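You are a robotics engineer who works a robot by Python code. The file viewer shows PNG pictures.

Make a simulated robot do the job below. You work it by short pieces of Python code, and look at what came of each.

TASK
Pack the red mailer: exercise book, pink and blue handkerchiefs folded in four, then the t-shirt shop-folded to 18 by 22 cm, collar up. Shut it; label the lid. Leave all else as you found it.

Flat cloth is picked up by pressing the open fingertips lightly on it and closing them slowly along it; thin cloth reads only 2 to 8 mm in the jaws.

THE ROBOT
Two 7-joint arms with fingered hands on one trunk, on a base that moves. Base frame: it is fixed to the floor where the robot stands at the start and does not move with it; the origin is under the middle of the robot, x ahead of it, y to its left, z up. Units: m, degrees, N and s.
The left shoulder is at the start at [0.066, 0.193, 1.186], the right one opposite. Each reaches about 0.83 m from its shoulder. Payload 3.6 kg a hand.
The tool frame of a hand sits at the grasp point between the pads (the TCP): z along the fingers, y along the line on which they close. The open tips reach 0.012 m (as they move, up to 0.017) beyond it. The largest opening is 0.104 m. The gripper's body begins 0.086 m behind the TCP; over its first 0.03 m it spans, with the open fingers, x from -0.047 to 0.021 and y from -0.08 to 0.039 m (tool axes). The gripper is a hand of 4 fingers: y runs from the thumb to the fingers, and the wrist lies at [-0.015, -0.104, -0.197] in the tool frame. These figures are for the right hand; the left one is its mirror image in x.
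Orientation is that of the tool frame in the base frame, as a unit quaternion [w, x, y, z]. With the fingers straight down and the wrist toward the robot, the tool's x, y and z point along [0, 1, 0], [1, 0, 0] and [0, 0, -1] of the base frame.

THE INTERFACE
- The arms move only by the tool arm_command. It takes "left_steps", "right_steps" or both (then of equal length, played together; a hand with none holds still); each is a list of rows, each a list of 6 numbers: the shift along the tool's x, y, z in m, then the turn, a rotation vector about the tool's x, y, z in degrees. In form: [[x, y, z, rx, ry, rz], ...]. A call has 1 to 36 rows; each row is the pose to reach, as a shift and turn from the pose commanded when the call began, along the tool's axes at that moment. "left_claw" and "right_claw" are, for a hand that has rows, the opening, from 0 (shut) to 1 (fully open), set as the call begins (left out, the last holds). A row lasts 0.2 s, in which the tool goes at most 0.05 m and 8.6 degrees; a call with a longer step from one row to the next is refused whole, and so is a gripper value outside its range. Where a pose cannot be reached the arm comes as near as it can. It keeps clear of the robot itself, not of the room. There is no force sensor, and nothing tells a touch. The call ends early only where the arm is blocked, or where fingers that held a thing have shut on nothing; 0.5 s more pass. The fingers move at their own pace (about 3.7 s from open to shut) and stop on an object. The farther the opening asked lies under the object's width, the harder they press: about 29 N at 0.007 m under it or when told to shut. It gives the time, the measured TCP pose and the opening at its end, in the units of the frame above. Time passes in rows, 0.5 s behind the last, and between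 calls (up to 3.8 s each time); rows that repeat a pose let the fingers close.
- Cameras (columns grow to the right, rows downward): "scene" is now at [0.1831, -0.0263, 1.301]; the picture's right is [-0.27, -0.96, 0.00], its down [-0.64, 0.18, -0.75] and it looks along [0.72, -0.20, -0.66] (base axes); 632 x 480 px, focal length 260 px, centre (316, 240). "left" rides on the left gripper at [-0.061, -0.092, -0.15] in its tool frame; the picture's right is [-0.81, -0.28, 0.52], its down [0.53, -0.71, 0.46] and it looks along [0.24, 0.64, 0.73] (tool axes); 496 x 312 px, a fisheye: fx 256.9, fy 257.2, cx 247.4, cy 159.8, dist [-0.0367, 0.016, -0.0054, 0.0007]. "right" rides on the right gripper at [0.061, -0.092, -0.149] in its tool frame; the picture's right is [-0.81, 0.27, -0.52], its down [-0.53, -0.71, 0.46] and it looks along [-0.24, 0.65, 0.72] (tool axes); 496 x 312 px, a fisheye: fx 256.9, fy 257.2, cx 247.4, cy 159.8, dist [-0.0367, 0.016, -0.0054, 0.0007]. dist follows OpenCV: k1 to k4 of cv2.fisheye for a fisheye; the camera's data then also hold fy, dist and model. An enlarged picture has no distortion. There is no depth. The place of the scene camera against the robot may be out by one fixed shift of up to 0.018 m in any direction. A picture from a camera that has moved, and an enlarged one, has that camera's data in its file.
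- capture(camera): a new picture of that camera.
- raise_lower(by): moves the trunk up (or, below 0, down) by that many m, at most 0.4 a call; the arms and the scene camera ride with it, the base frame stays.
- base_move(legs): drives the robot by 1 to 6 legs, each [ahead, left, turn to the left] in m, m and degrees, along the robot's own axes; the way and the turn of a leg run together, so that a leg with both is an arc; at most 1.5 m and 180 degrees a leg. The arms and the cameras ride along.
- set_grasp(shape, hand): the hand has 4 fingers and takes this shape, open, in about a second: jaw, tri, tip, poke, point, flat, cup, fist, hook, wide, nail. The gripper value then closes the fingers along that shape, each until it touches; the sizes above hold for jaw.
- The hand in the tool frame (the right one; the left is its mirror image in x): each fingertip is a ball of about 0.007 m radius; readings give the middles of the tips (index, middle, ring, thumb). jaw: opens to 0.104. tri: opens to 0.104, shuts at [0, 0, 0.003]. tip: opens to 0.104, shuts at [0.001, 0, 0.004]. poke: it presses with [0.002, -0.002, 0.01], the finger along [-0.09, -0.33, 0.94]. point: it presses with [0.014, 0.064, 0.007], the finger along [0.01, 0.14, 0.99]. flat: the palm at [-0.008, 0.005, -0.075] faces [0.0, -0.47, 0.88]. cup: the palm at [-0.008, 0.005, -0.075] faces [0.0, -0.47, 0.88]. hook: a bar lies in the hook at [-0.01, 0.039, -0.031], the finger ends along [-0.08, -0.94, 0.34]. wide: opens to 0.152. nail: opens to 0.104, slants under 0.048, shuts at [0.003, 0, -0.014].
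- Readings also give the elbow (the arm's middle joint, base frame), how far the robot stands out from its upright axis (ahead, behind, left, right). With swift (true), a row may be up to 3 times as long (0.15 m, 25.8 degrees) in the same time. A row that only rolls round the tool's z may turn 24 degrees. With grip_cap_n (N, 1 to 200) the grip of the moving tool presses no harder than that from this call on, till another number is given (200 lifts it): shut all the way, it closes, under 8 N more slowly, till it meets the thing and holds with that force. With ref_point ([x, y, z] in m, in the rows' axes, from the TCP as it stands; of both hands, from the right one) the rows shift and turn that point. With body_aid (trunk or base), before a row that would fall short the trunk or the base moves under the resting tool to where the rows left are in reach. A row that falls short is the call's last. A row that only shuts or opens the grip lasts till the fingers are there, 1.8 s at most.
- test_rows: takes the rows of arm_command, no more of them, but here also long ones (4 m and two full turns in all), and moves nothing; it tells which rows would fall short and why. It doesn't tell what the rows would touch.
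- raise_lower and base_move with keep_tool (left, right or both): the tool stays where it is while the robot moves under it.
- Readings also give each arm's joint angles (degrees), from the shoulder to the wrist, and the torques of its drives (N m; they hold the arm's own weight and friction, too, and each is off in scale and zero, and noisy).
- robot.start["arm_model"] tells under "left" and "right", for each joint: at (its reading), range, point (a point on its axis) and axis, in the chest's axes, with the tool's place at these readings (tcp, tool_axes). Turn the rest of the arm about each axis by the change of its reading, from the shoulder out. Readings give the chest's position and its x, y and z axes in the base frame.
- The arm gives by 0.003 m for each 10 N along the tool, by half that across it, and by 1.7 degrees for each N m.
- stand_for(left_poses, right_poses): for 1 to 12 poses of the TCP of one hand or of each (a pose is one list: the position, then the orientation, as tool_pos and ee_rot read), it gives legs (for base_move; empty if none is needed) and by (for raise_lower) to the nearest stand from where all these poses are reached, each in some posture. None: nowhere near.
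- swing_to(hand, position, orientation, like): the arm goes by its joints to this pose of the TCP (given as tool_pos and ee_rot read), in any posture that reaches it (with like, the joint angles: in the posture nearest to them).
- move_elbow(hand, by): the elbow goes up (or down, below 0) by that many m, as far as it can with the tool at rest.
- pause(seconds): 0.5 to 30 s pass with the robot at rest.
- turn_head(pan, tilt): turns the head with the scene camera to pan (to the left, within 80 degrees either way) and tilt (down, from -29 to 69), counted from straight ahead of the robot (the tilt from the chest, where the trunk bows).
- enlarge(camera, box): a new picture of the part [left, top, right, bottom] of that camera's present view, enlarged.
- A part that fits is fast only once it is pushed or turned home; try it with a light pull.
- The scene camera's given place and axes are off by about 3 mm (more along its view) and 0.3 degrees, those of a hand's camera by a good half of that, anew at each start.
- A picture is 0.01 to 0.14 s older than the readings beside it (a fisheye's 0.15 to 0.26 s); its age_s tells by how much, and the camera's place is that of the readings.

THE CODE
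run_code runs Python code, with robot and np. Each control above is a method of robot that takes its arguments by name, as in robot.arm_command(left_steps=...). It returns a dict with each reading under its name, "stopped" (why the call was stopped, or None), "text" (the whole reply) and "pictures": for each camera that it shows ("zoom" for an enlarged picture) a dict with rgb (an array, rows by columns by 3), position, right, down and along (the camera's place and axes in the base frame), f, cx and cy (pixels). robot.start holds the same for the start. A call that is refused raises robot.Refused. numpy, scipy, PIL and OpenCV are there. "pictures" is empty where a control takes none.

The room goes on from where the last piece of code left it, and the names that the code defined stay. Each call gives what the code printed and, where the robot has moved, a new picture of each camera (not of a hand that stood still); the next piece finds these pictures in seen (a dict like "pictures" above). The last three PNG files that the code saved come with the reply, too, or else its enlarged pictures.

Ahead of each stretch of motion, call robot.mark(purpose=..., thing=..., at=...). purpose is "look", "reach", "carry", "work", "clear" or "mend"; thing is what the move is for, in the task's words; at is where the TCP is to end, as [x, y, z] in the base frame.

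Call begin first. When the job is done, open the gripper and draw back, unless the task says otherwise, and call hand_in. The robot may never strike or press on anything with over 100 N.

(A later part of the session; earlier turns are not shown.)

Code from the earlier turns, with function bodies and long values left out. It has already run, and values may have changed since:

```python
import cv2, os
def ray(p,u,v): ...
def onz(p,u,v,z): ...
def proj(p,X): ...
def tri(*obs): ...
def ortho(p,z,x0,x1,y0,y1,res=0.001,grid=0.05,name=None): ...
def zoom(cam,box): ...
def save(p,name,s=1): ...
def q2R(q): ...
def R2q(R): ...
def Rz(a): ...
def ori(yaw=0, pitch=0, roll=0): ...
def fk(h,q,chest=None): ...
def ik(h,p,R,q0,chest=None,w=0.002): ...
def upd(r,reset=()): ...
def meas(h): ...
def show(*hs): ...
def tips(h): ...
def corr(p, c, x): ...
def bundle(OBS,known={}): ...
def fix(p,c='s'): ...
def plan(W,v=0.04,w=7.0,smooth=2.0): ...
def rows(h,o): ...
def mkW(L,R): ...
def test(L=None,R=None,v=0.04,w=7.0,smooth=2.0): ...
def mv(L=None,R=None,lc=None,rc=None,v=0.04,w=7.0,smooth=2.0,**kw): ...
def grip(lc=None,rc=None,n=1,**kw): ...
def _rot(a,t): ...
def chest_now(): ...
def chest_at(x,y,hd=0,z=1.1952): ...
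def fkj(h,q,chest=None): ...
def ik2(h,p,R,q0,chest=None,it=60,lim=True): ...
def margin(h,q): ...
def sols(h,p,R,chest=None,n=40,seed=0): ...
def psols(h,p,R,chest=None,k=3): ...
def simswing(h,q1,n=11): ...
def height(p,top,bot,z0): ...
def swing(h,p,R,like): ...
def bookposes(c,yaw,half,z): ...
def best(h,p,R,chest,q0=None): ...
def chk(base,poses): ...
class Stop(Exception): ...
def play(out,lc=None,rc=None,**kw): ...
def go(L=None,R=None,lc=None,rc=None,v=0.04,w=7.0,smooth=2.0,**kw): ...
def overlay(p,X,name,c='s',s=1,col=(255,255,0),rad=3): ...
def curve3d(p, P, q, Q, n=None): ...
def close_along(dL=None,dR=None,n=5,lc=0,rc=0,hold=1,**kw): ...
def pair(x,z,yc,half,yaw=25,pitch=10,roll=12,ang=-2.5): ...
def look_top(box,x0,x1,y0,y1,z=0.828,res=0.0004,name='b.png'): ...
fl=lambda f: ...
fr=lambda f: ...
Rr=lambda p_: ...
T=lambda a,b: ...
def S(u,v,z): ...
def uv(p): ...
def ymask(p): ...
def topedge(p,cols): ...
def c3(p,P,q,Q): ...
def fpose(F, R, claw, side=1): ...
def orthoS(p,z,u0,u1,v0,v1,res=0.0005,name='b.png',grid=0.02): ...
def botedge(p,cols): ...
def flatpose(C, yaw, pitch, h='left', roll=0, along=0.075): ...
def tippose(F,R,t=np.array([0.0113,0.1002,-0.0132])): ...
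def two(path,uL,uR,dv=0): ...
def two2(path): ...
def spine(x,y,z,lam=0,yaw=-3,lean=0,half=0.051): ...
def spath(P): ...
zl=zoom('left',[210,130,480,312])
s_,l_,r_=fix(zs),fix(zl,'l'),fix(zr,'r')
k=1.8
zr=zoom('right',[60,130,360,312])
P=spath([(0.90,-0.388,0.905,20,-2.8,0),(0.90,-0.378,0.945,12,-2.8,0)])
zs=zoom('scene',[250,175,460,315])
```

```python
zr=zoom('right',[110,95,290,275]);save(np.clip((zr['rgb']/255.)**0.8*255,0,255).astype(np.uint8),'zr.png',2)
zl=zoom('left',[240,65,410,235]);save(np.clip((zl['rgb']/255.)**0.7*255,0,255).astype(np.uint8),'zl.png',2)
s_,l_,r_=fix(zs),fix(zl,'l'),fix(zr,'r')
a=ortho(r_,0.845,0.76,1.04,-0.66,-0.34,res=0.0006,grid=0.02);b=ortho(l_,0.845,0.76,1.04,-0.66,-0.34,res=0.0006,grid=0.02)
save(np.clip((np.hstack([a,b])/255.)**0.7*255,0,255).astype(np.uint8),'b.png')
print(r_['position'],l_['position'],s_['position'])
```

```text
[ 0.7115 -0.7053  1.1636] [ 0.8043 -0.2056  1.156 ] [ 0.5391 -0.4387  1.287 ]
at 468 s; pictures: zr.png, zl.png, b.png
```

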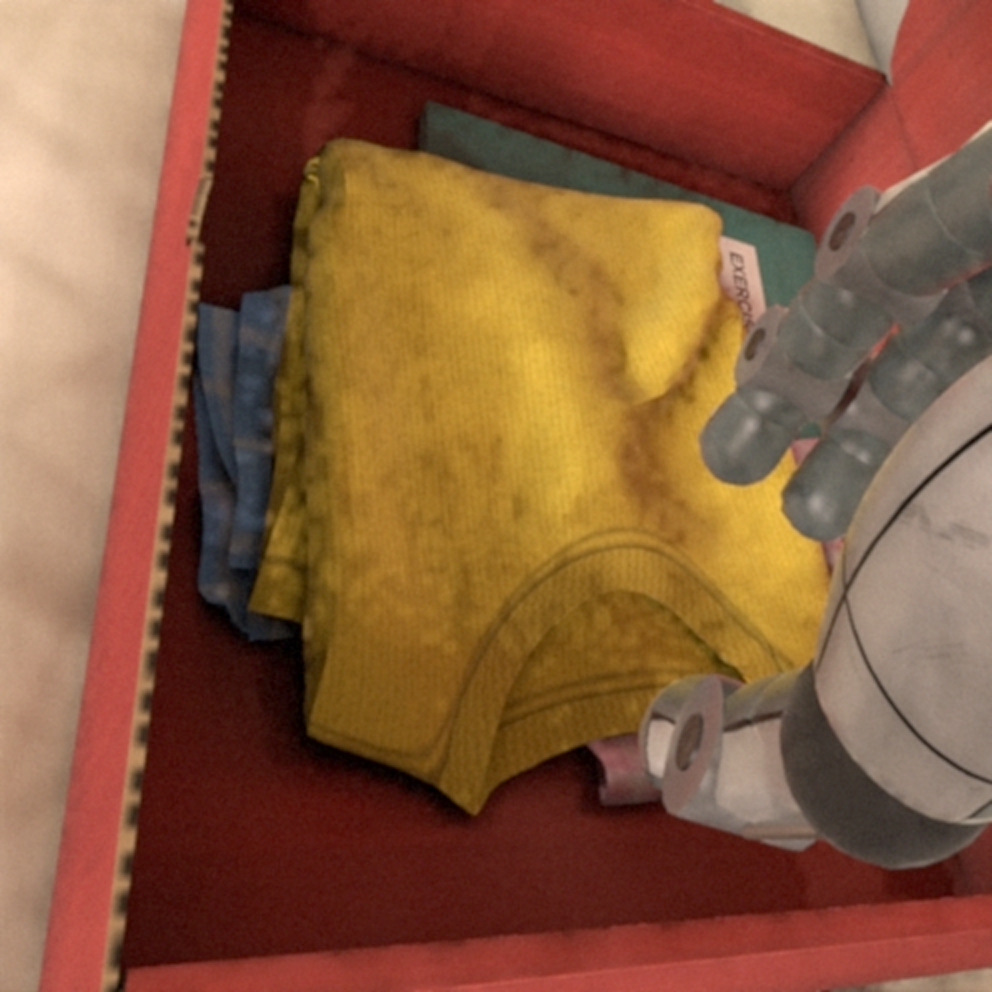

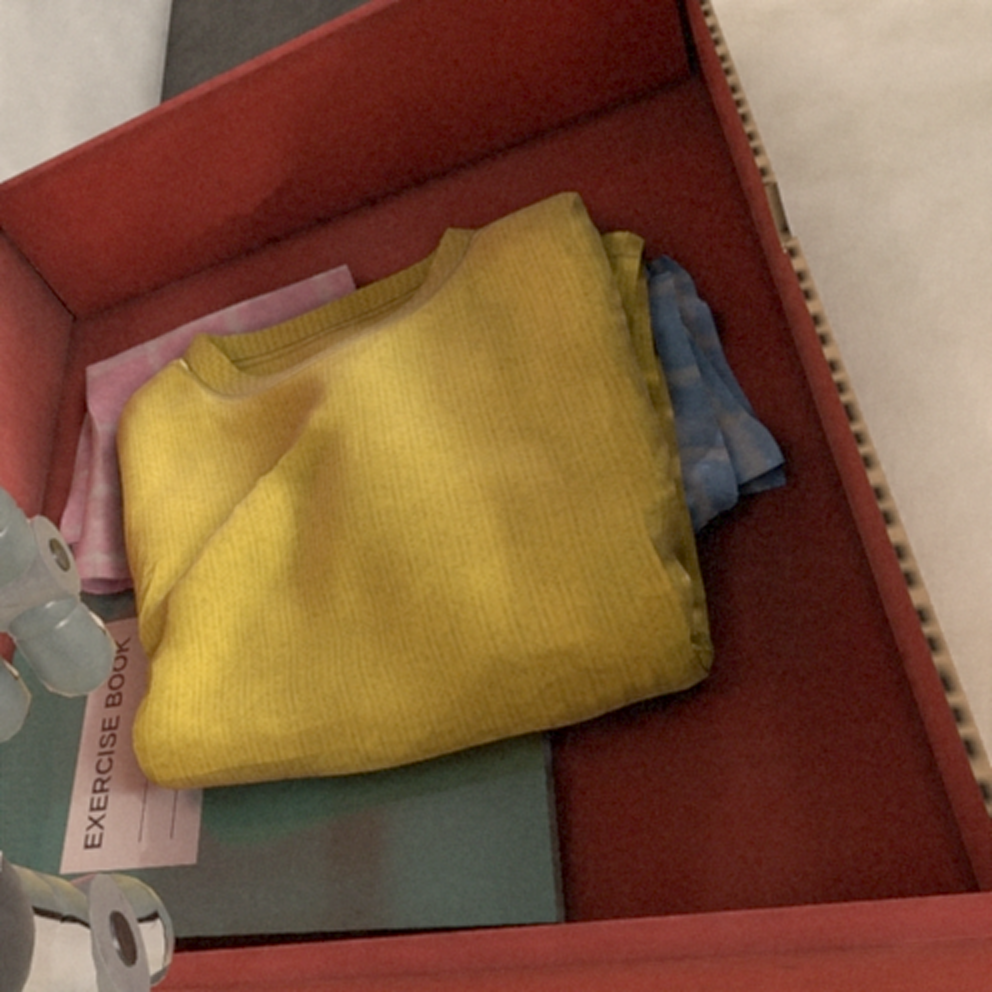

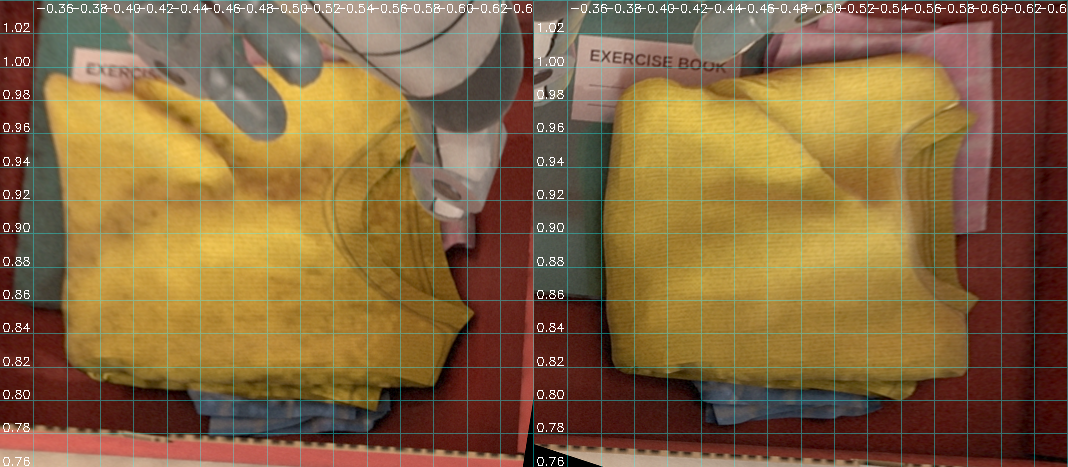

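```python
k=1.8;pts={}
for nm,obs in dict(hpsN=[(s_,841/k,542/k),(r_,474/2,815/2),(l_,449/2,228/2)],hpsF=[(s_,768/k,324/k),(l_,200/2,333/2)],shN=[(s_,812/k,633/k),(r_,307/2,735/2),(l_,570/2,193/2)],hemN=[(r_,249/2,610/2),(l_,641/2,238/2)],
    spN=[(s_,245/k,595/k),(r_,322/2,150/2),(l_,708/2,672/2)],spF=[(s_,275/k,260/k),(r_,712/2,210/2),(l_,160/2,775/2)],neck=[(s_,673/k,395/k),(r_,622/2,592/2)],kink=[(s_,515/k,352/k),(r_,632/2,402/2),(l_,278/2,465/2)],blueFL=[(r_,198/2,305/2),(l_,786/2,485/2)]).items():
    X,e=tri(*obs);pts[nm]=X;print(nm,X,e)
# visual hull
def ym2(p):
    hsv=cv2.cvtColor(np.ascontiguousarray(p['rgb']),cv2.COLOR_RGB2HSV);return ((hsv[...,0]>14)&(hsv[...,0]<35)&(hsv[...,1]>150)).astype(np.uint8)
g=np.stack(np.meshgrid(np.arange(0.77,1.03,0.002),np.arange(-0.65,-0.35,0.002),np.arange(0.836,0.89,0.002),indexing='ij'),-1).reshape(-1,3)
ok=np.ones(len(g),bool)
for p,nm in((s_,'s'),(l_,'l'),(r_,'r')):
    m=cv2.morphologyEx(ym2(p),cv2.MORPH_CLOSE,np.ones((5,5),np.uint8))
    if nm=='r': cv2.fillPoly(m,[np.array([[345,200],[410,95],[496,60],[496,440],[400,430],[318,390],[320,340],[405,330],[392,250]])],1)
    if nm=='s': m[int(600/k):,:]=1
    q=proj(p,g).round().astype(int);ins=(q[:,0]>=0)&(q[:,0]<m.shape[1])&(q[:,1]>=0)&(q[:,1]<m.shape[0])
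    ok&=ins&(m[np.clip(q[:,1],0,m.shape[0]-1),np.clip(q[:,0],0,m.shape[1]-1)]>0)
H=g[ok];print(cv2.minAreaRect((H[:,:2]*1000).astype(np.float32)),H.min(0),H.max(0))
```

```text
hpsN [ 0.8609 -0.6199  0.8317] [0.0018, 0.0024, 0.0025]
hpsF [ 0.9675 -0.6037  0.8446] [0.0013, 0.0013]
shN [ 0.8135 -0.5981  0.8413] [0.002, 0.0036, 0.0042]
hemN [ 0.7978 -0.5639  0.8407] [0.0025, 0.0025]
spN [ 0.8186 -0.3888  0.8461] [0.001, 0.0009, 0.0003]
spF [ 0.9762 -0.3874  0.8623] [0.0031, 0.0007, 0.0038]
neck [ 0.9141 -0.5566  0.8487] [0.0047, 0.0047]
kink [ 0.9235 -0.4912  0.8647] [0.003, 0.0063, 0.0036]
blueFL [ 0.7843 -0.4541  0.8286] [0.0018, 0.0018]
((900.8334350585938, -493.6257629394531), (211.02488708496094, 230.4508056640625), 4.0141754150390625) [ 0.8   -0.612  0.836] [ 1.01 -0.38  0.89]
at 468 s; pictures: none, as the robot has not moved
```

```python
pL=np.array([0.975,-0.365,1.06]);RL=ori(-88,-14,0)
print('cam',pL+RL@[-0.061,-0.092,-0.15],'wrist',pL+RL@[0.015,-0.104,-0.197])
cam=dict(position=pL+RL@[-0.061,-0.092,-0.15])
def fishpx(p,R,X,h='left'):
    sx=1 if h=='left' else -1
    c=p+R@[-0.061*sx,-0.092,-0.15];d=(np.atleast_2d(X)-c)@R
    rt=np.array([-0.81,-0.28*sx,0.52*sx]);dn=np.array([0.53*sx,-0.71,0.46]);al=np.array([0.24*sx,0.64,0.73])
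    a,b,c_=d@rt,d@dn,d@al;th=np.arctan2(np.hypot(a,b),c_);n=np.hypot(a,b)
    return np.stack([247+257*th*a/n,160+257*th*b/n],1).round()
cor=np.array([[0.81,-0.385,0.85],[0.99,-0.385,0.85],[1.0,-0.6,0.85],[0.80,-0.6,0.85]])
for p,R in[(pL,RL),(np.array([0.975,-0.42,1.06]),ori(-88,-25,0)),(np.array([0.98,-0.33,1.08]),ori(-88,-22,0)),(np.array([0.98,-0.30,1.08]),ori(-100,-22,0)),(np.array([0.98,-0.30,1.10]),ori(-88,-30,0))]:
    print((p+R@[-0.061,-0.092,-0.15]).round(3),fishpx(p,R,cor).tolist());chk(None,[('left',p,R)])
```

```text
cam [ 0.9122 -0.3142  1.2278] wrist [ 0.9881 -0.3113  1.2763]
[ 0.912 -0.314  1.228] [[399.0, 156.0], [297.0, 216.0], [240.0, 114.0], [331.0, 57.0]]
   left [ 0.98 -0.36  1.06] ('m26', array([120.,  23., -77.,  58., 103., -89., -49.]))
[ 0.913 -0.402  1.235] [[403.0, 165.0], [300.0, 225.0], [233.0, 112.0], [333.0, 50.0]]
   left [ 0.98 -0.42  1.06] ('m21', array([123.,   8., -79.,  47.,  95., -94., -46.]))
[ 0.918 -0.303  1.254] [[377.0, 123.0], [283.0, 179.0], [225.0, 85.0], [312.0, 30.0]]
   left [ 0.98 -0.33  1.08] ('m19', array([124.,  22., -79.,  53.,  99., -96., -52.]))
[ 0.925 -0.261  1.254] [[345.0, 98.0], [267.0, 171.0], [197.0, 95.0], [268.0, 28.0]]
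   left [ 0.98 -0.3   1.08] ('m16', array([124.,  24., -80.,  52., 102., -99., -67.]))
[ 0.919 -0.297  1.276] [[355.0, 93.0], [266.0, 147.0], [208.0, 58.0], [292.0, 4.0]]
   left [ 0.98 -0.3   1.1 ] ('m13', array([ 127.,   20.,  -81.,   50.,   95., -102.,  -54.]))
at 468 s; pictures: none, as the robot has not moved
```

```python
pL=np.array([0.963,-0.44,1.07]);RL=ori(-84,-12,2);print(fishpx(pL,RL,cor).tolist(),pL+RL@[0.015,-0.104,-0.197])
robot.mark(purpose='look',thing='folded t-shirt, its size',at=list(pL))
r=go(L=[(pL,RL)],v=0.035);show('left')
zl=zoom('left',[240,70,470,300]);save(np.clip((zl['rgb']/255.)**0.7*255,0,255).astype(np.uint8),'zl.png',2)
l2=fix(zl,'l');print(l2['position'])
b=ortho(l2,0.848,0.76,1.06,-0.68,-0.32,res=0.0004,grid=0.02);save(np.clip((b/255.)**0.7*255,0,255).astype(np.uint8),'b.png')
```

```text
[[426.0, 213.0], [316.0, 266.0], [263.0, 149.0], [364.0, 93.0]] [ 0.9647 -0.3788  1.2847]
left pos [ 0.9625 -0.4396  1.0702] err [-0.0005  0.0004  0.0002] rot err 0.3 w 0.0319 q [121.4, 18.3, -78.6, 62.7, 102.1, -82.3, -37.1] elb [0.752, -0.193, 1.218]
t 470.0 base [0.3751, -0.4412, -2.3] chest [0.4206, -0.4444, 1.1958]
[ 0.8909 -0.3864  1.2343]
at 470 s; pictures: scene, left, zl.png, b.png
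```

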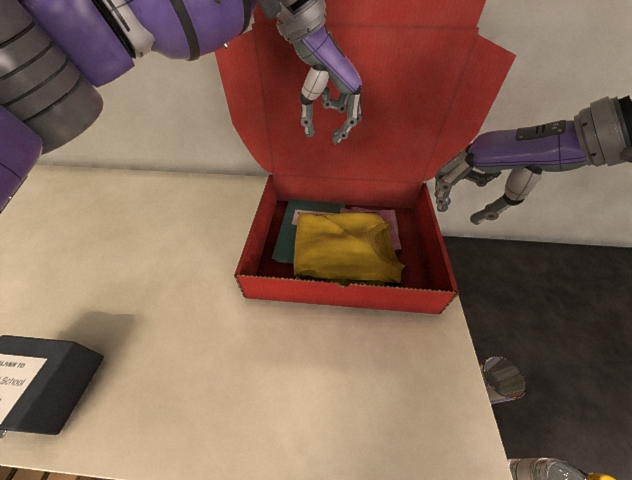

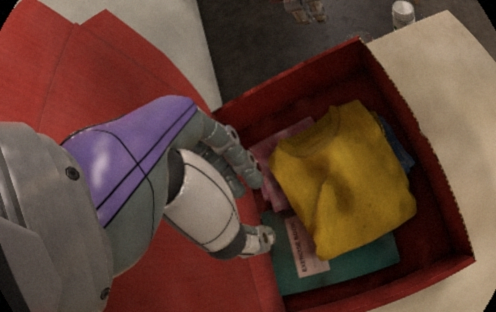

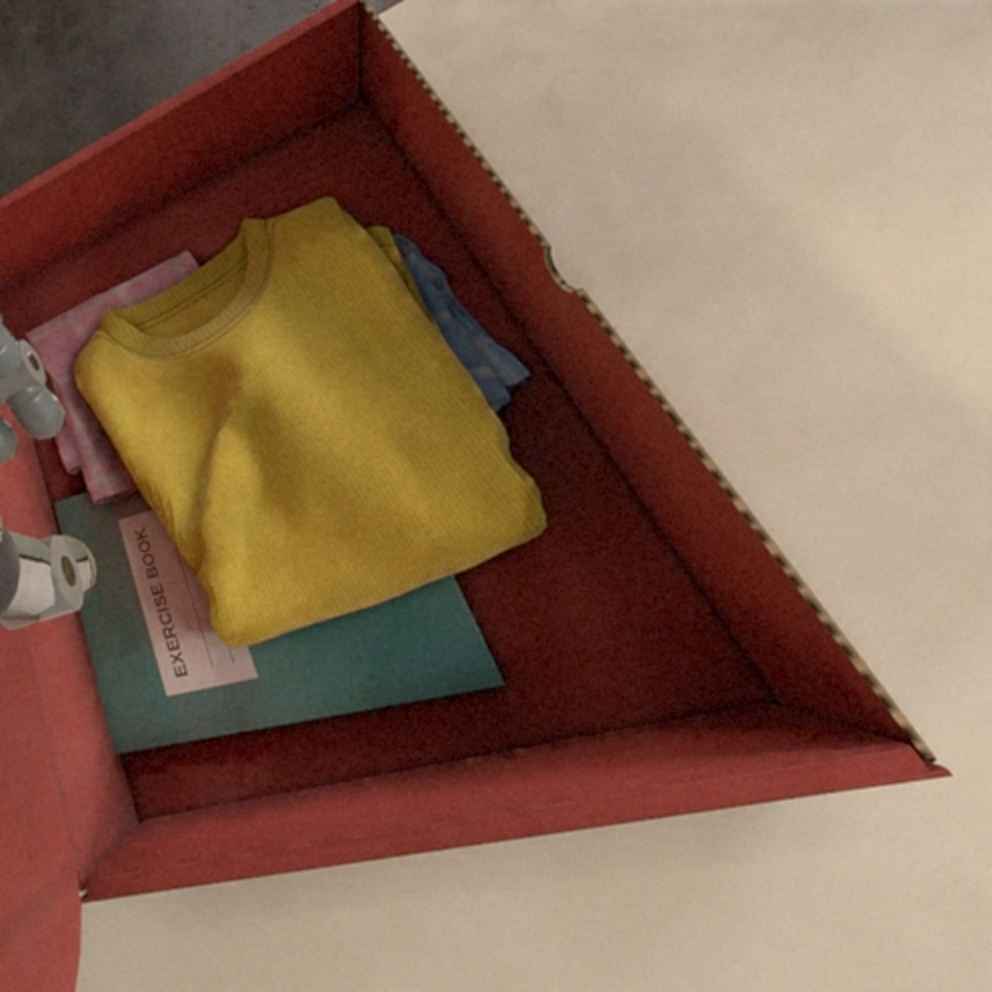

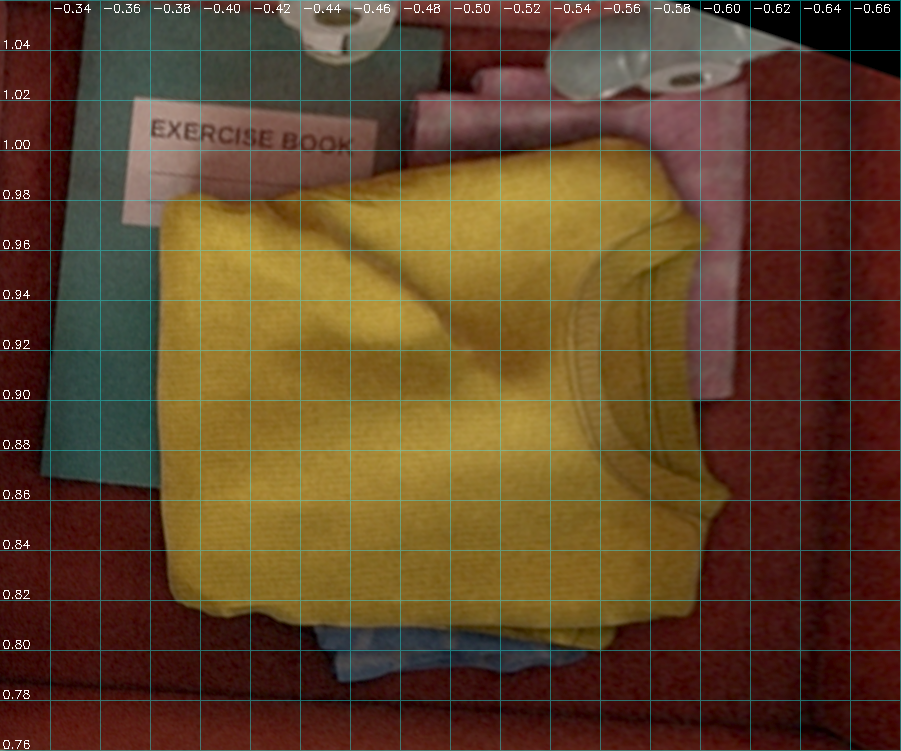

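```python
RL=ori(-84,0,27);ti=np.array([-0.009,0.036,0.004])
def ip(x,y,z): return (np.array([x,y,z])-RL@ti,RL)
robot.mark(purpose='work',thing='folded t-shirt, far edge',at=list(ip(0.982,-0.562,0.851)[0]))
r=go(L=[ip(1.008,-0.55,0.95),ip(1.018,-0.562,0.885),ip(1.019,-0.563,0.852)],lc=0.55,v=[0.035,0.022,0.01],w=6);show('left');print(tips('left'))
zs=zoom('scene',[290,170,430,270]);save(zs,'a.png',1.5)
z=zoom('left',[190,100,400,310]);save(np.clip((z['rgb']/255.)**0.7*255,0,255).astype(np.uint8),'zl.png',1.6)
```

```text
left pos [ 1.021  -0.5266  0.8595] err [-0.0004 -0.0001 -0.0001] rot err 0.4 w 0.0568 q [99.7, 13.4, -89.0, 64.1, 75.2, -35.6, -38.4] elb [0.744, -0.22, 1.097]
t 473.0 base [0.3752, -0.4413, -2.3] chest [0.4207, -0.4445, 1.1958]
[[ 1.0196 -0.5633  0.8523]
 [ 1.0342 -0.5614  0.8585]
 [ 1.018  -0.5186  0.9194]
 [ 1.018  -0.49    0.8567]]
at 473 s; pictures: scene, left, a.png, zl.png
```

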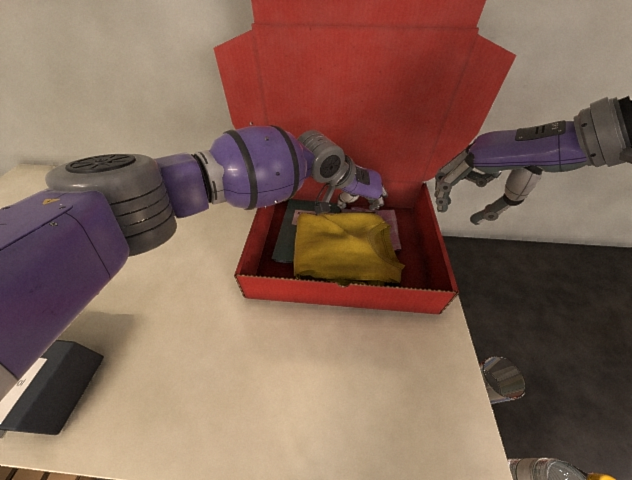

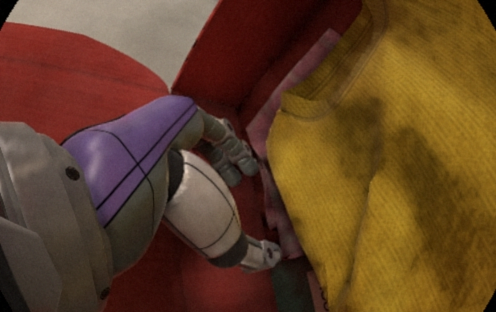

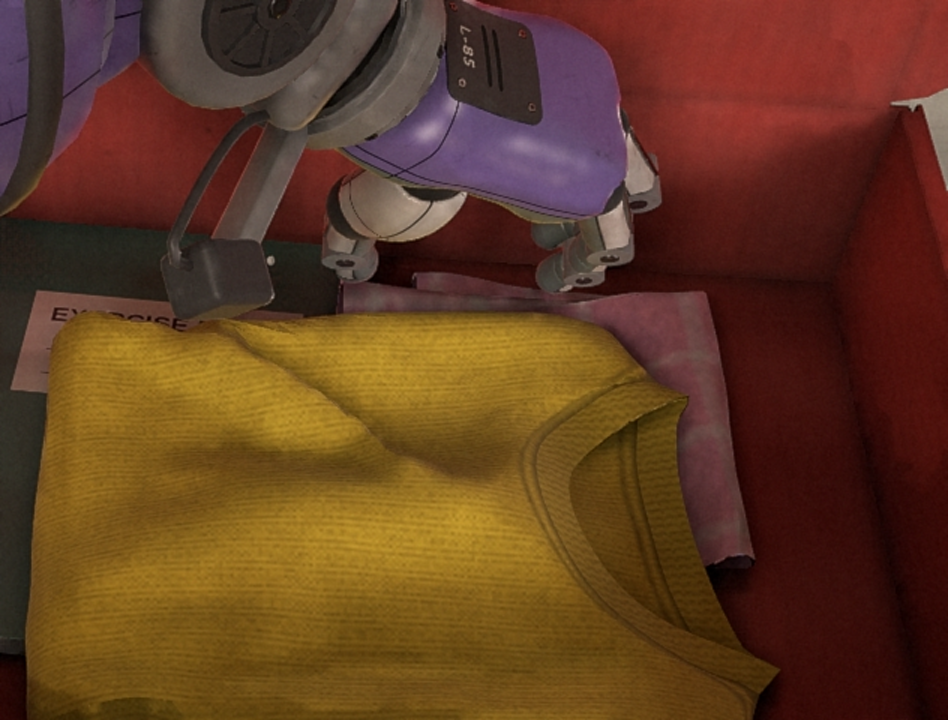

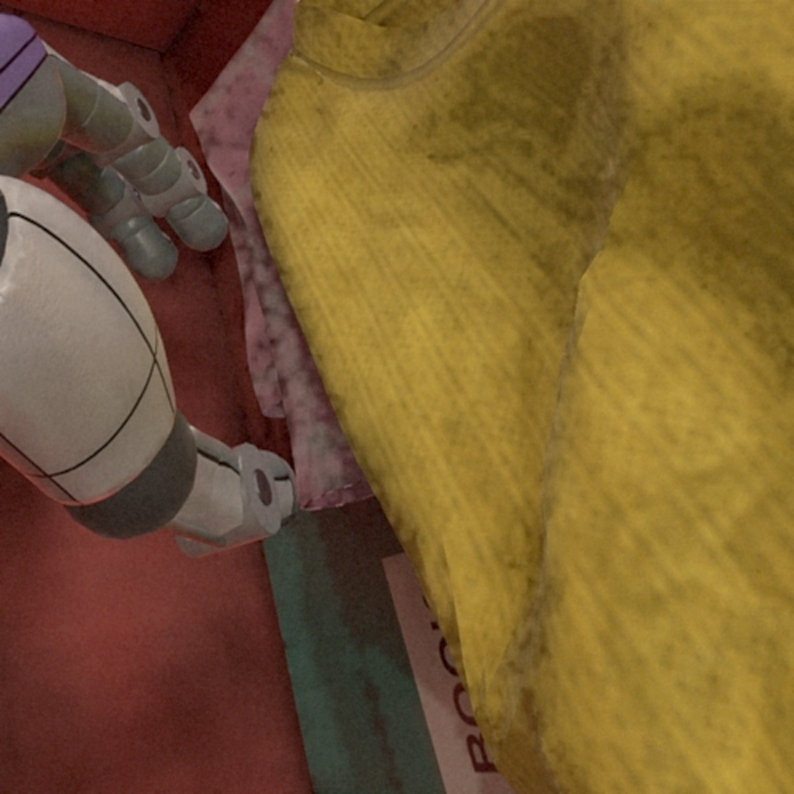

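```python
r=go(L=[ip(0.978,-0.56,0.851)],v=0.008)
zs=zoom('scene',[270,180,430,300]);save(zs,'a.png',1.5)
robot.mark(purpose='clear',thing='folded t-shirt',at=[0.963,-0.44,1.07])
r=go(L=[ip(0.995,-0.558,0.868),ip(0.995,-0.54,0.94),(np.array([0.963,-0.44,1.07]),ori(-84,-12,2))],v=[0.01,0.025,0.035]);show('left')
zl=zoom('left',[240,70,470,300]);l2=fix(zl,'l')
b=ortho(l2,0.848,0.76,1.06,-0.68,-0.32,res=0.0004,grid=0.02);save(np.clip((b/255.)**0.7*255,0,255).astype(np.uint8),'b.png')
m=ym2(dict(rgb=ortho(l2,0.848,0.76,1.06,-0.68,-0.32,res=0.001,grid=0)));m=cv2.morphologyEx(m,cv2.MORPH_OPEN,np.ones((3,3),np.uint8))
c=max(cv2.findContours(m,cv2.RETR_EXTERNAL,cv2.CHAIN_APPROX_NONE)[0],key=cv2.contourArea);print(cv2.minAreaRect(c),cv2.contourArea(c))
zs=zoom('scene',[250,175,460,315]);save(zs,'c.png',1.8)
```

```text
left pos [ 0.9622 -0.4401  1.0702] err [-0.0008 -0.0001  0.0002] rot err 0.3 w 0.0568 q [122.3, 18.5, -80.4, 62.9, 103.5, -81.3, -37.2] elb [0.751, -0.192, 1.222]
t 477.7 base [0.3752, -0.4413, -2.3] chest [0.4206, -0.4445, 1.1959]
((174.17782592773438, 168.293212890625), (194.51605224609375, 222.9145050048828), 87.81835174560547) 36939.0
at 478 s; pictures: scene, left, a.png, b.png, c.png
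```

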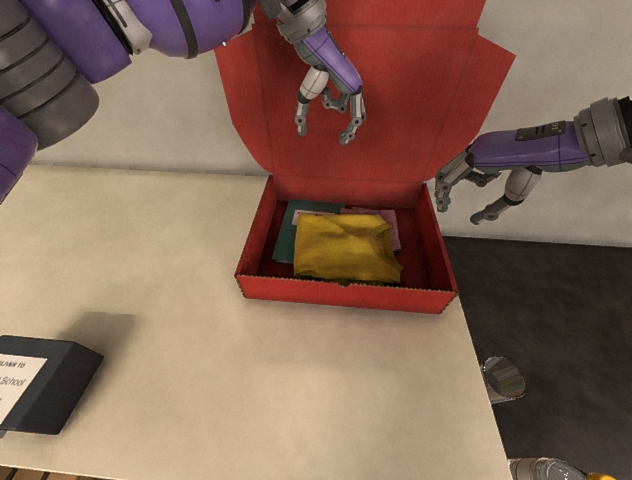

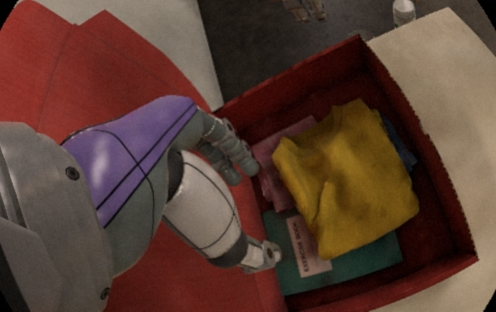

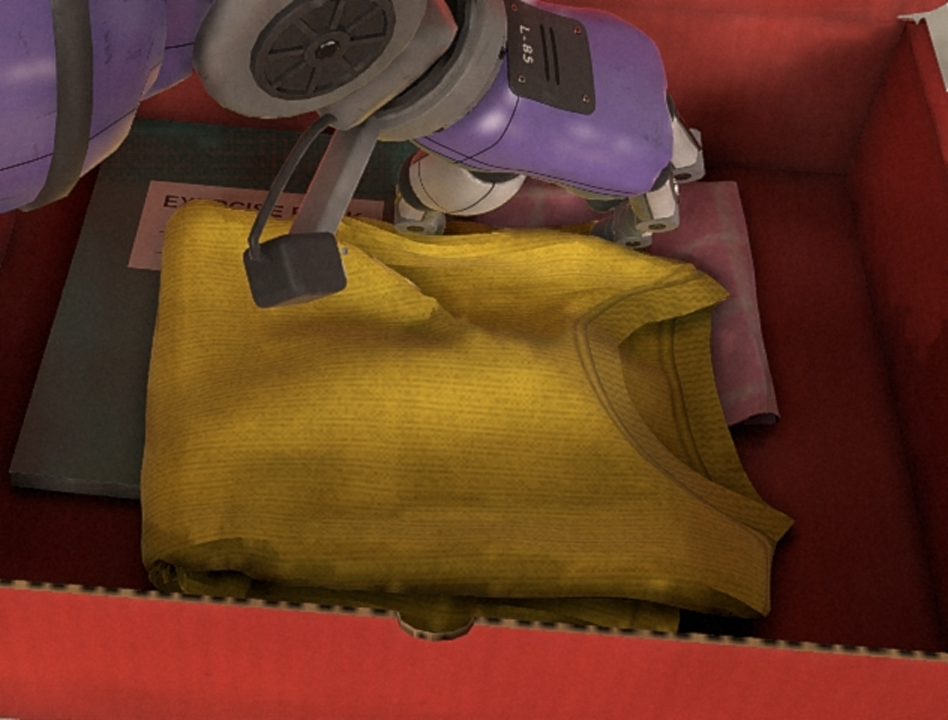

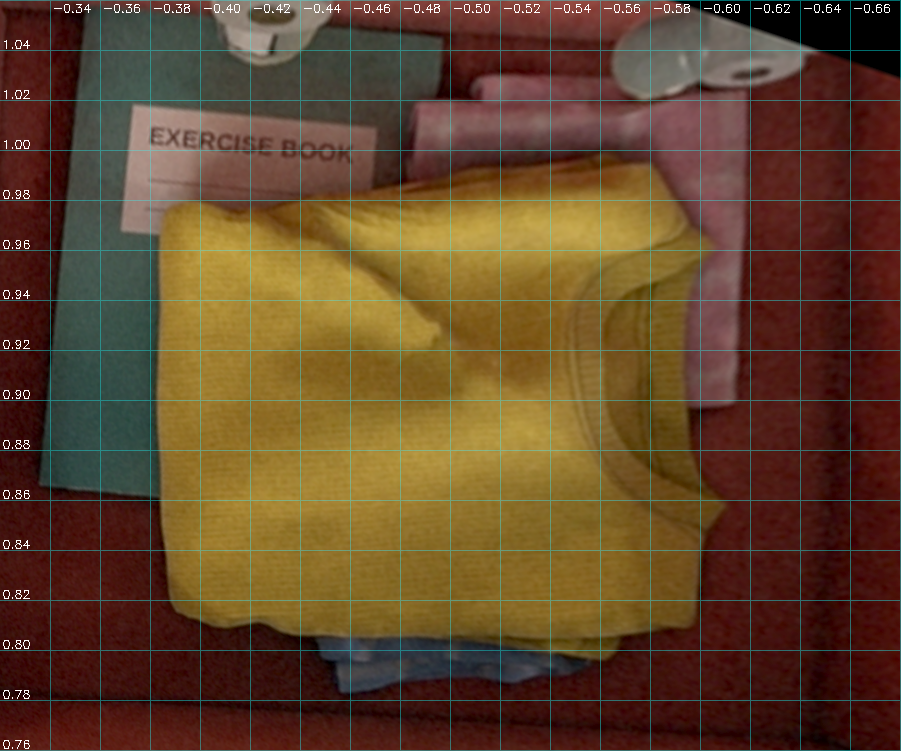

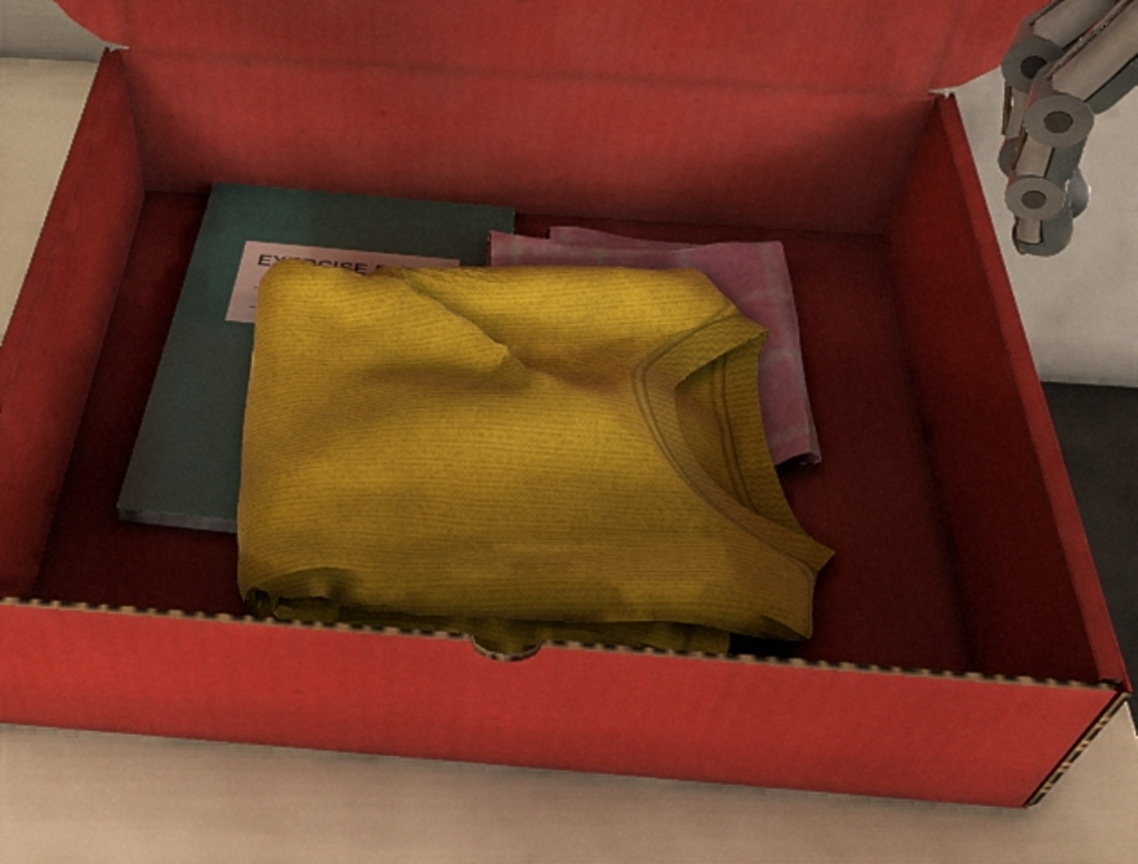

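```python
z1=zoom('left',[255,125,335,225]);save(np.clip((z1['rgb']/255.)**0.6*255,0,255).astype(np.uint8),'a.png',2)
z2=zoom('left',[345,85,425,185]);save(np.clip((z2['rgb']/255.)**0.6*255,0,255).astype(np.uint8),'b.png',2)
z3=zoom('right',[120,150,260,265]);save(np.clip((z3['rgb']/255.)**0.7*255,0,255).astype(np.uint8),'c.png',2)
```

```text
at 478 s; pictures: a.png, b.png, c.png
```

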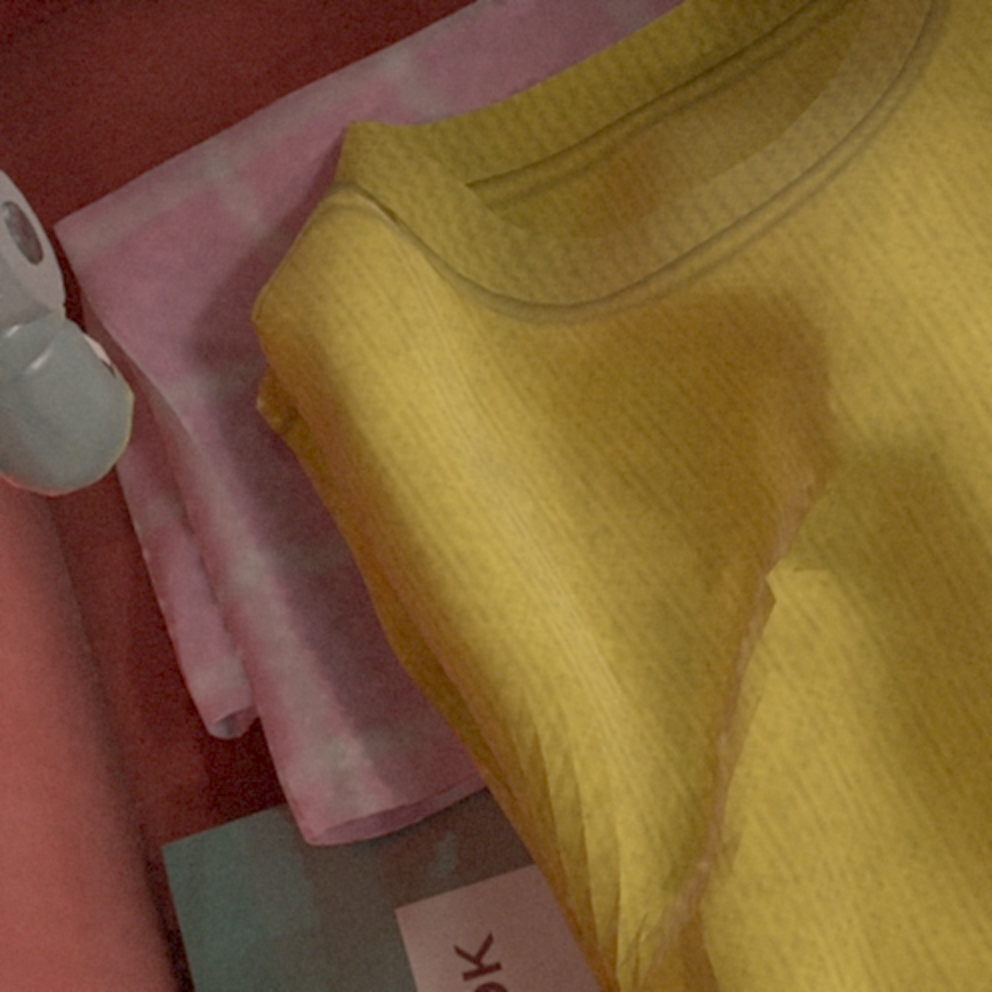

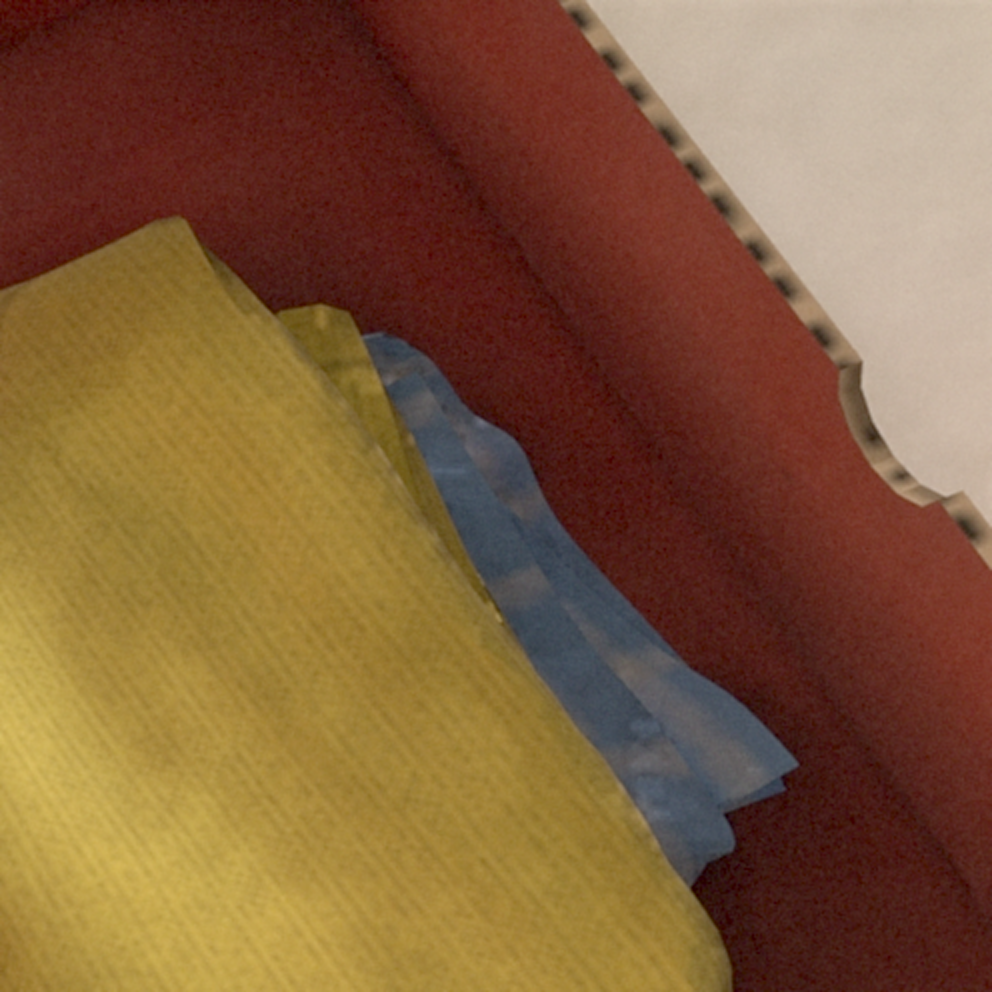

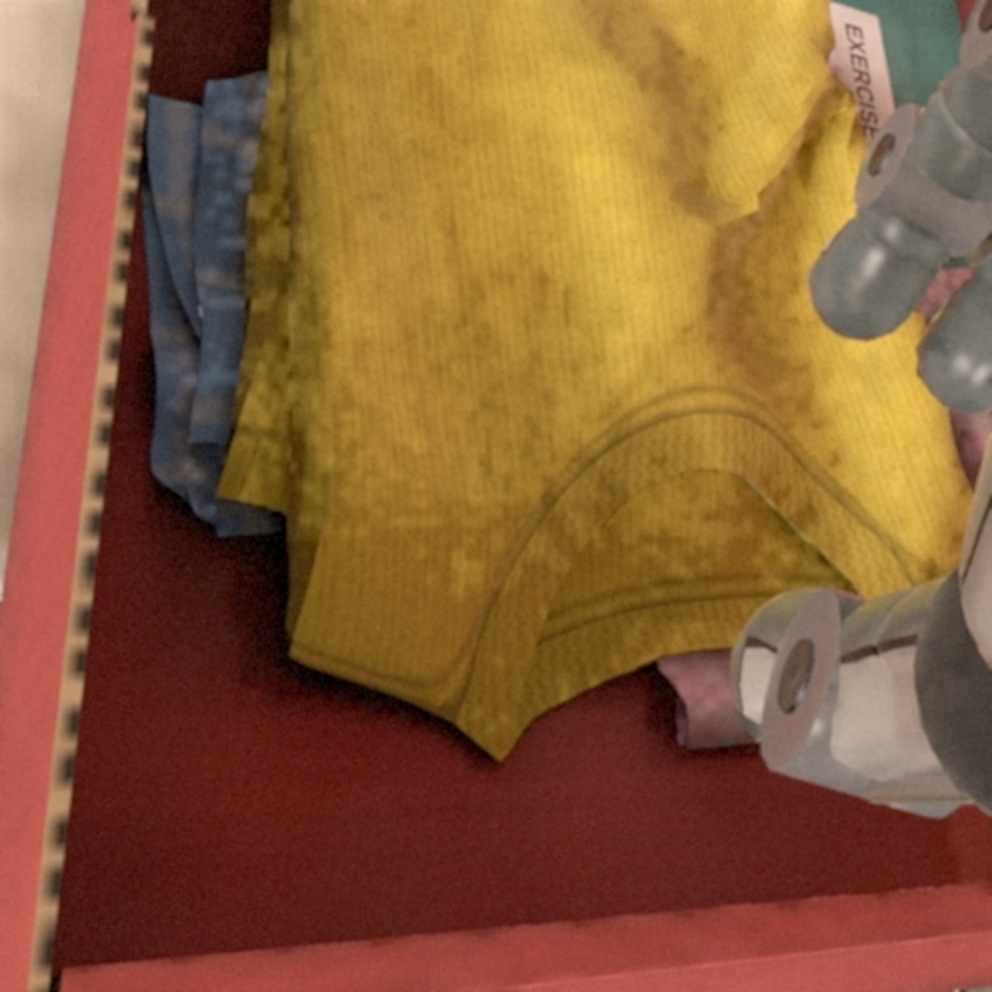

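```python
RR=ori(-4,-27,0);tj=np.array([-0.011,0.059,0.004])
def jp(x,y,z): return (np.array([x,y,z])-RR@tj,RR)
robot.mark(purpose='reach',thing='folded t-shirt, hem corners',at=list(jp(0.787,-0.545,0.846)[0]))
r=robot.set_grasp(shape='jaw',hand='right');upd(r)
r=go(L=[ip(1.008,-0.545,0.95),ip(1.016,-0.552,0.89),ip(1.016,-0.553,0.868)],R=[(np.array([0.765,-0.57,0.99]),ori(12,-18,0)),jp(0.79,-0.546,0.925),jp(0.787,-0.545,0.885)],v=[0.035,0.022,0.014],w=7);show()
print(tips('right'))
z=zoom('right',[120,100,340,312]);save(np.clip((z['rgb']/255.)**0.7*255,0,255).astype(np.uint8),'zr.png',1.6)
z=zoom('left',[280,0,496,200]);save(np.clip((z['rgb']/255.)**0.7*255,0,255).astype(np.uint8),'zl.png',1.6)
```

```text
left pos [ 1.0182 -0.5162  0.8751] err [-0.0002  0.0003 -0.0005] rot err 0.2 w 0.0568 q [100.6, 16.2, -87.7, 68.1, 74.7, -37.7, -37.8] elb [0.744, -0.205, 1.103]
right pos [ 0.7373 -0.53    0.9151] err [ 0.0002  0.0005 -0.0002] rot err 0.2 w 0.1018 q [96.6, 40.0, -78.1, 127.3, 67.2, -97.5, 85.4] elb [0.669, -0.825, 1.104]
t 482.2 base [0.3752, -0.4413, -2.3] chest [0.4208, -0.4445, 1.1954]
[[ 0.7879 -0.5275  0.8862]
 [ 0.7866 -0.5449  0.8845]
 [ 0.7885 -0.5617  0.8882]
 [ 0.6833 -0.5261  0.9406]]
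at 482 s; pictures: scene, right, left, zr.png, zl.png
```

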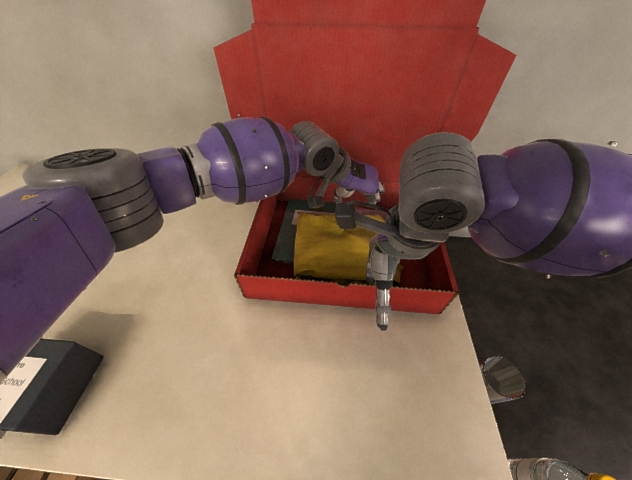

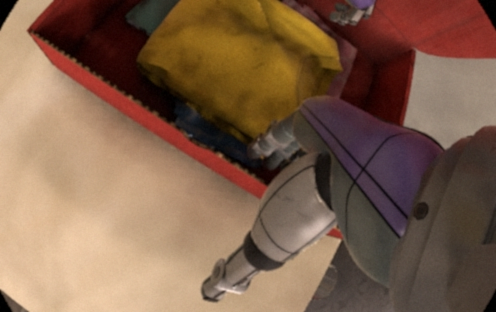

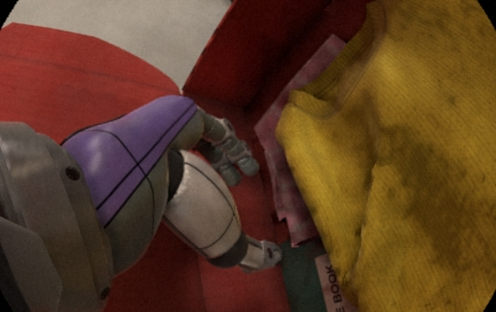

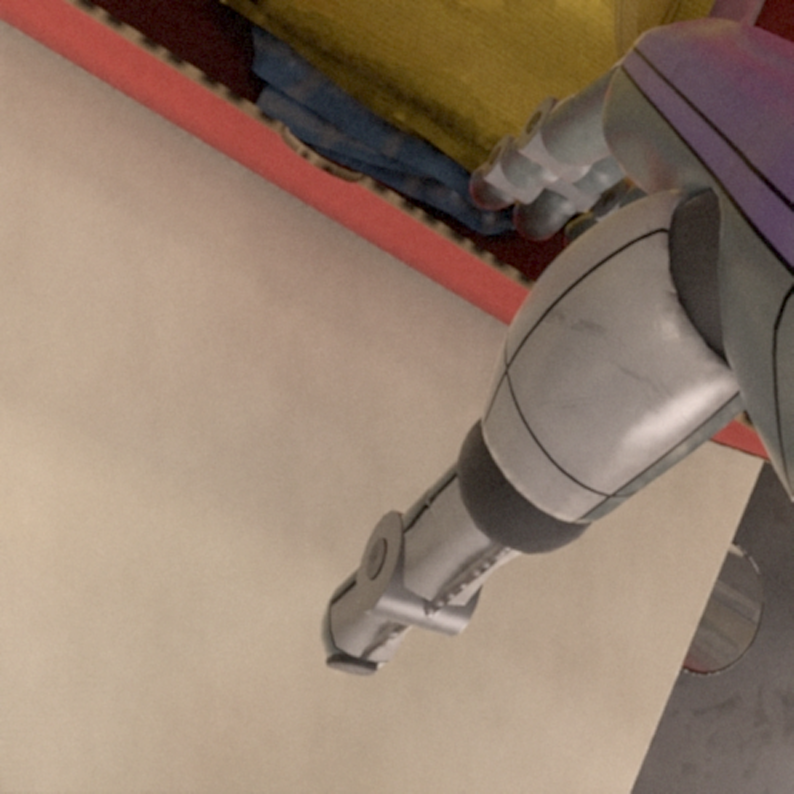

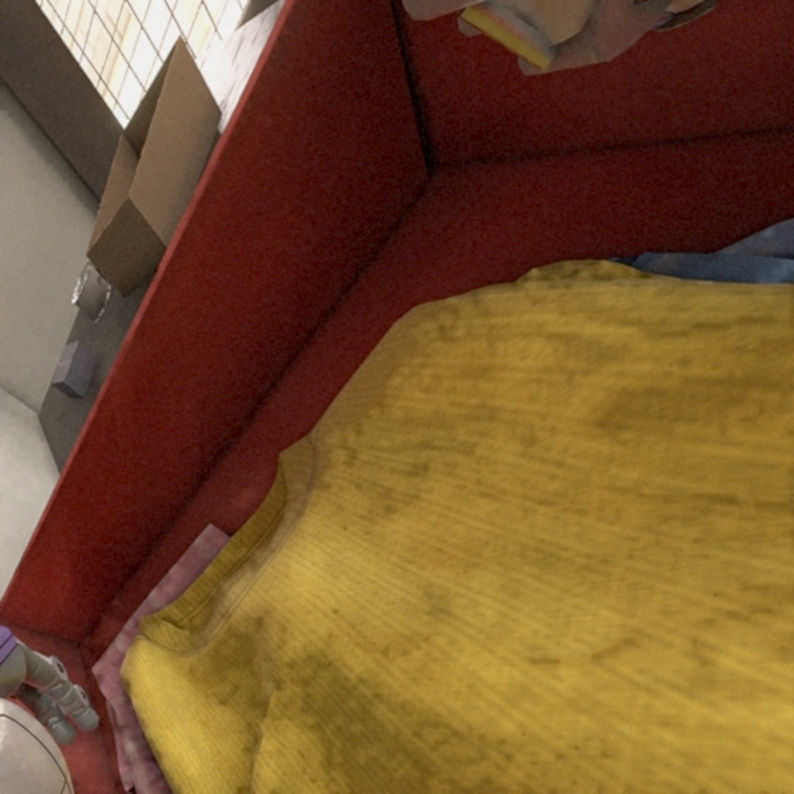

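```python
show()
ps=robot.capture(camera='scene')['pictures']['scene']; save(ps,'s.png',2)
pl=robot.capture(camera='left')['pictures']['left']; save(pl,'l.png',2)
pr=robot.capture(camera='right')['pictures']['right']; save(pr,'r.png',2)
```

```text
left pos [ 1.0182 -0.5162  0.8751] err [-0.0002  0.0003 -0.0005] rot err 0.2 w 0.0568 q [100.6, 16.2, -87.7, 68.1, 74.7, -37.7, -37.8] elb [0.744, -0.205, 1.103]
right pos [ 0.7373 -0.53    0.9151] err [ 0.0002  0.0005 -0.0002] rot err 0.2 w 0.1018 q [96.6, 40.0, -78.1, 127.3, 67.2, -97.5, 85.4] elb [0.669, -0.825, 1.104]
t 482.2 base [0.3752, -0.4413, -2.3] chest [0.4208, -0.4445, 1.1954]
at 482 s; pictures: s.png, l.png, r.png
```

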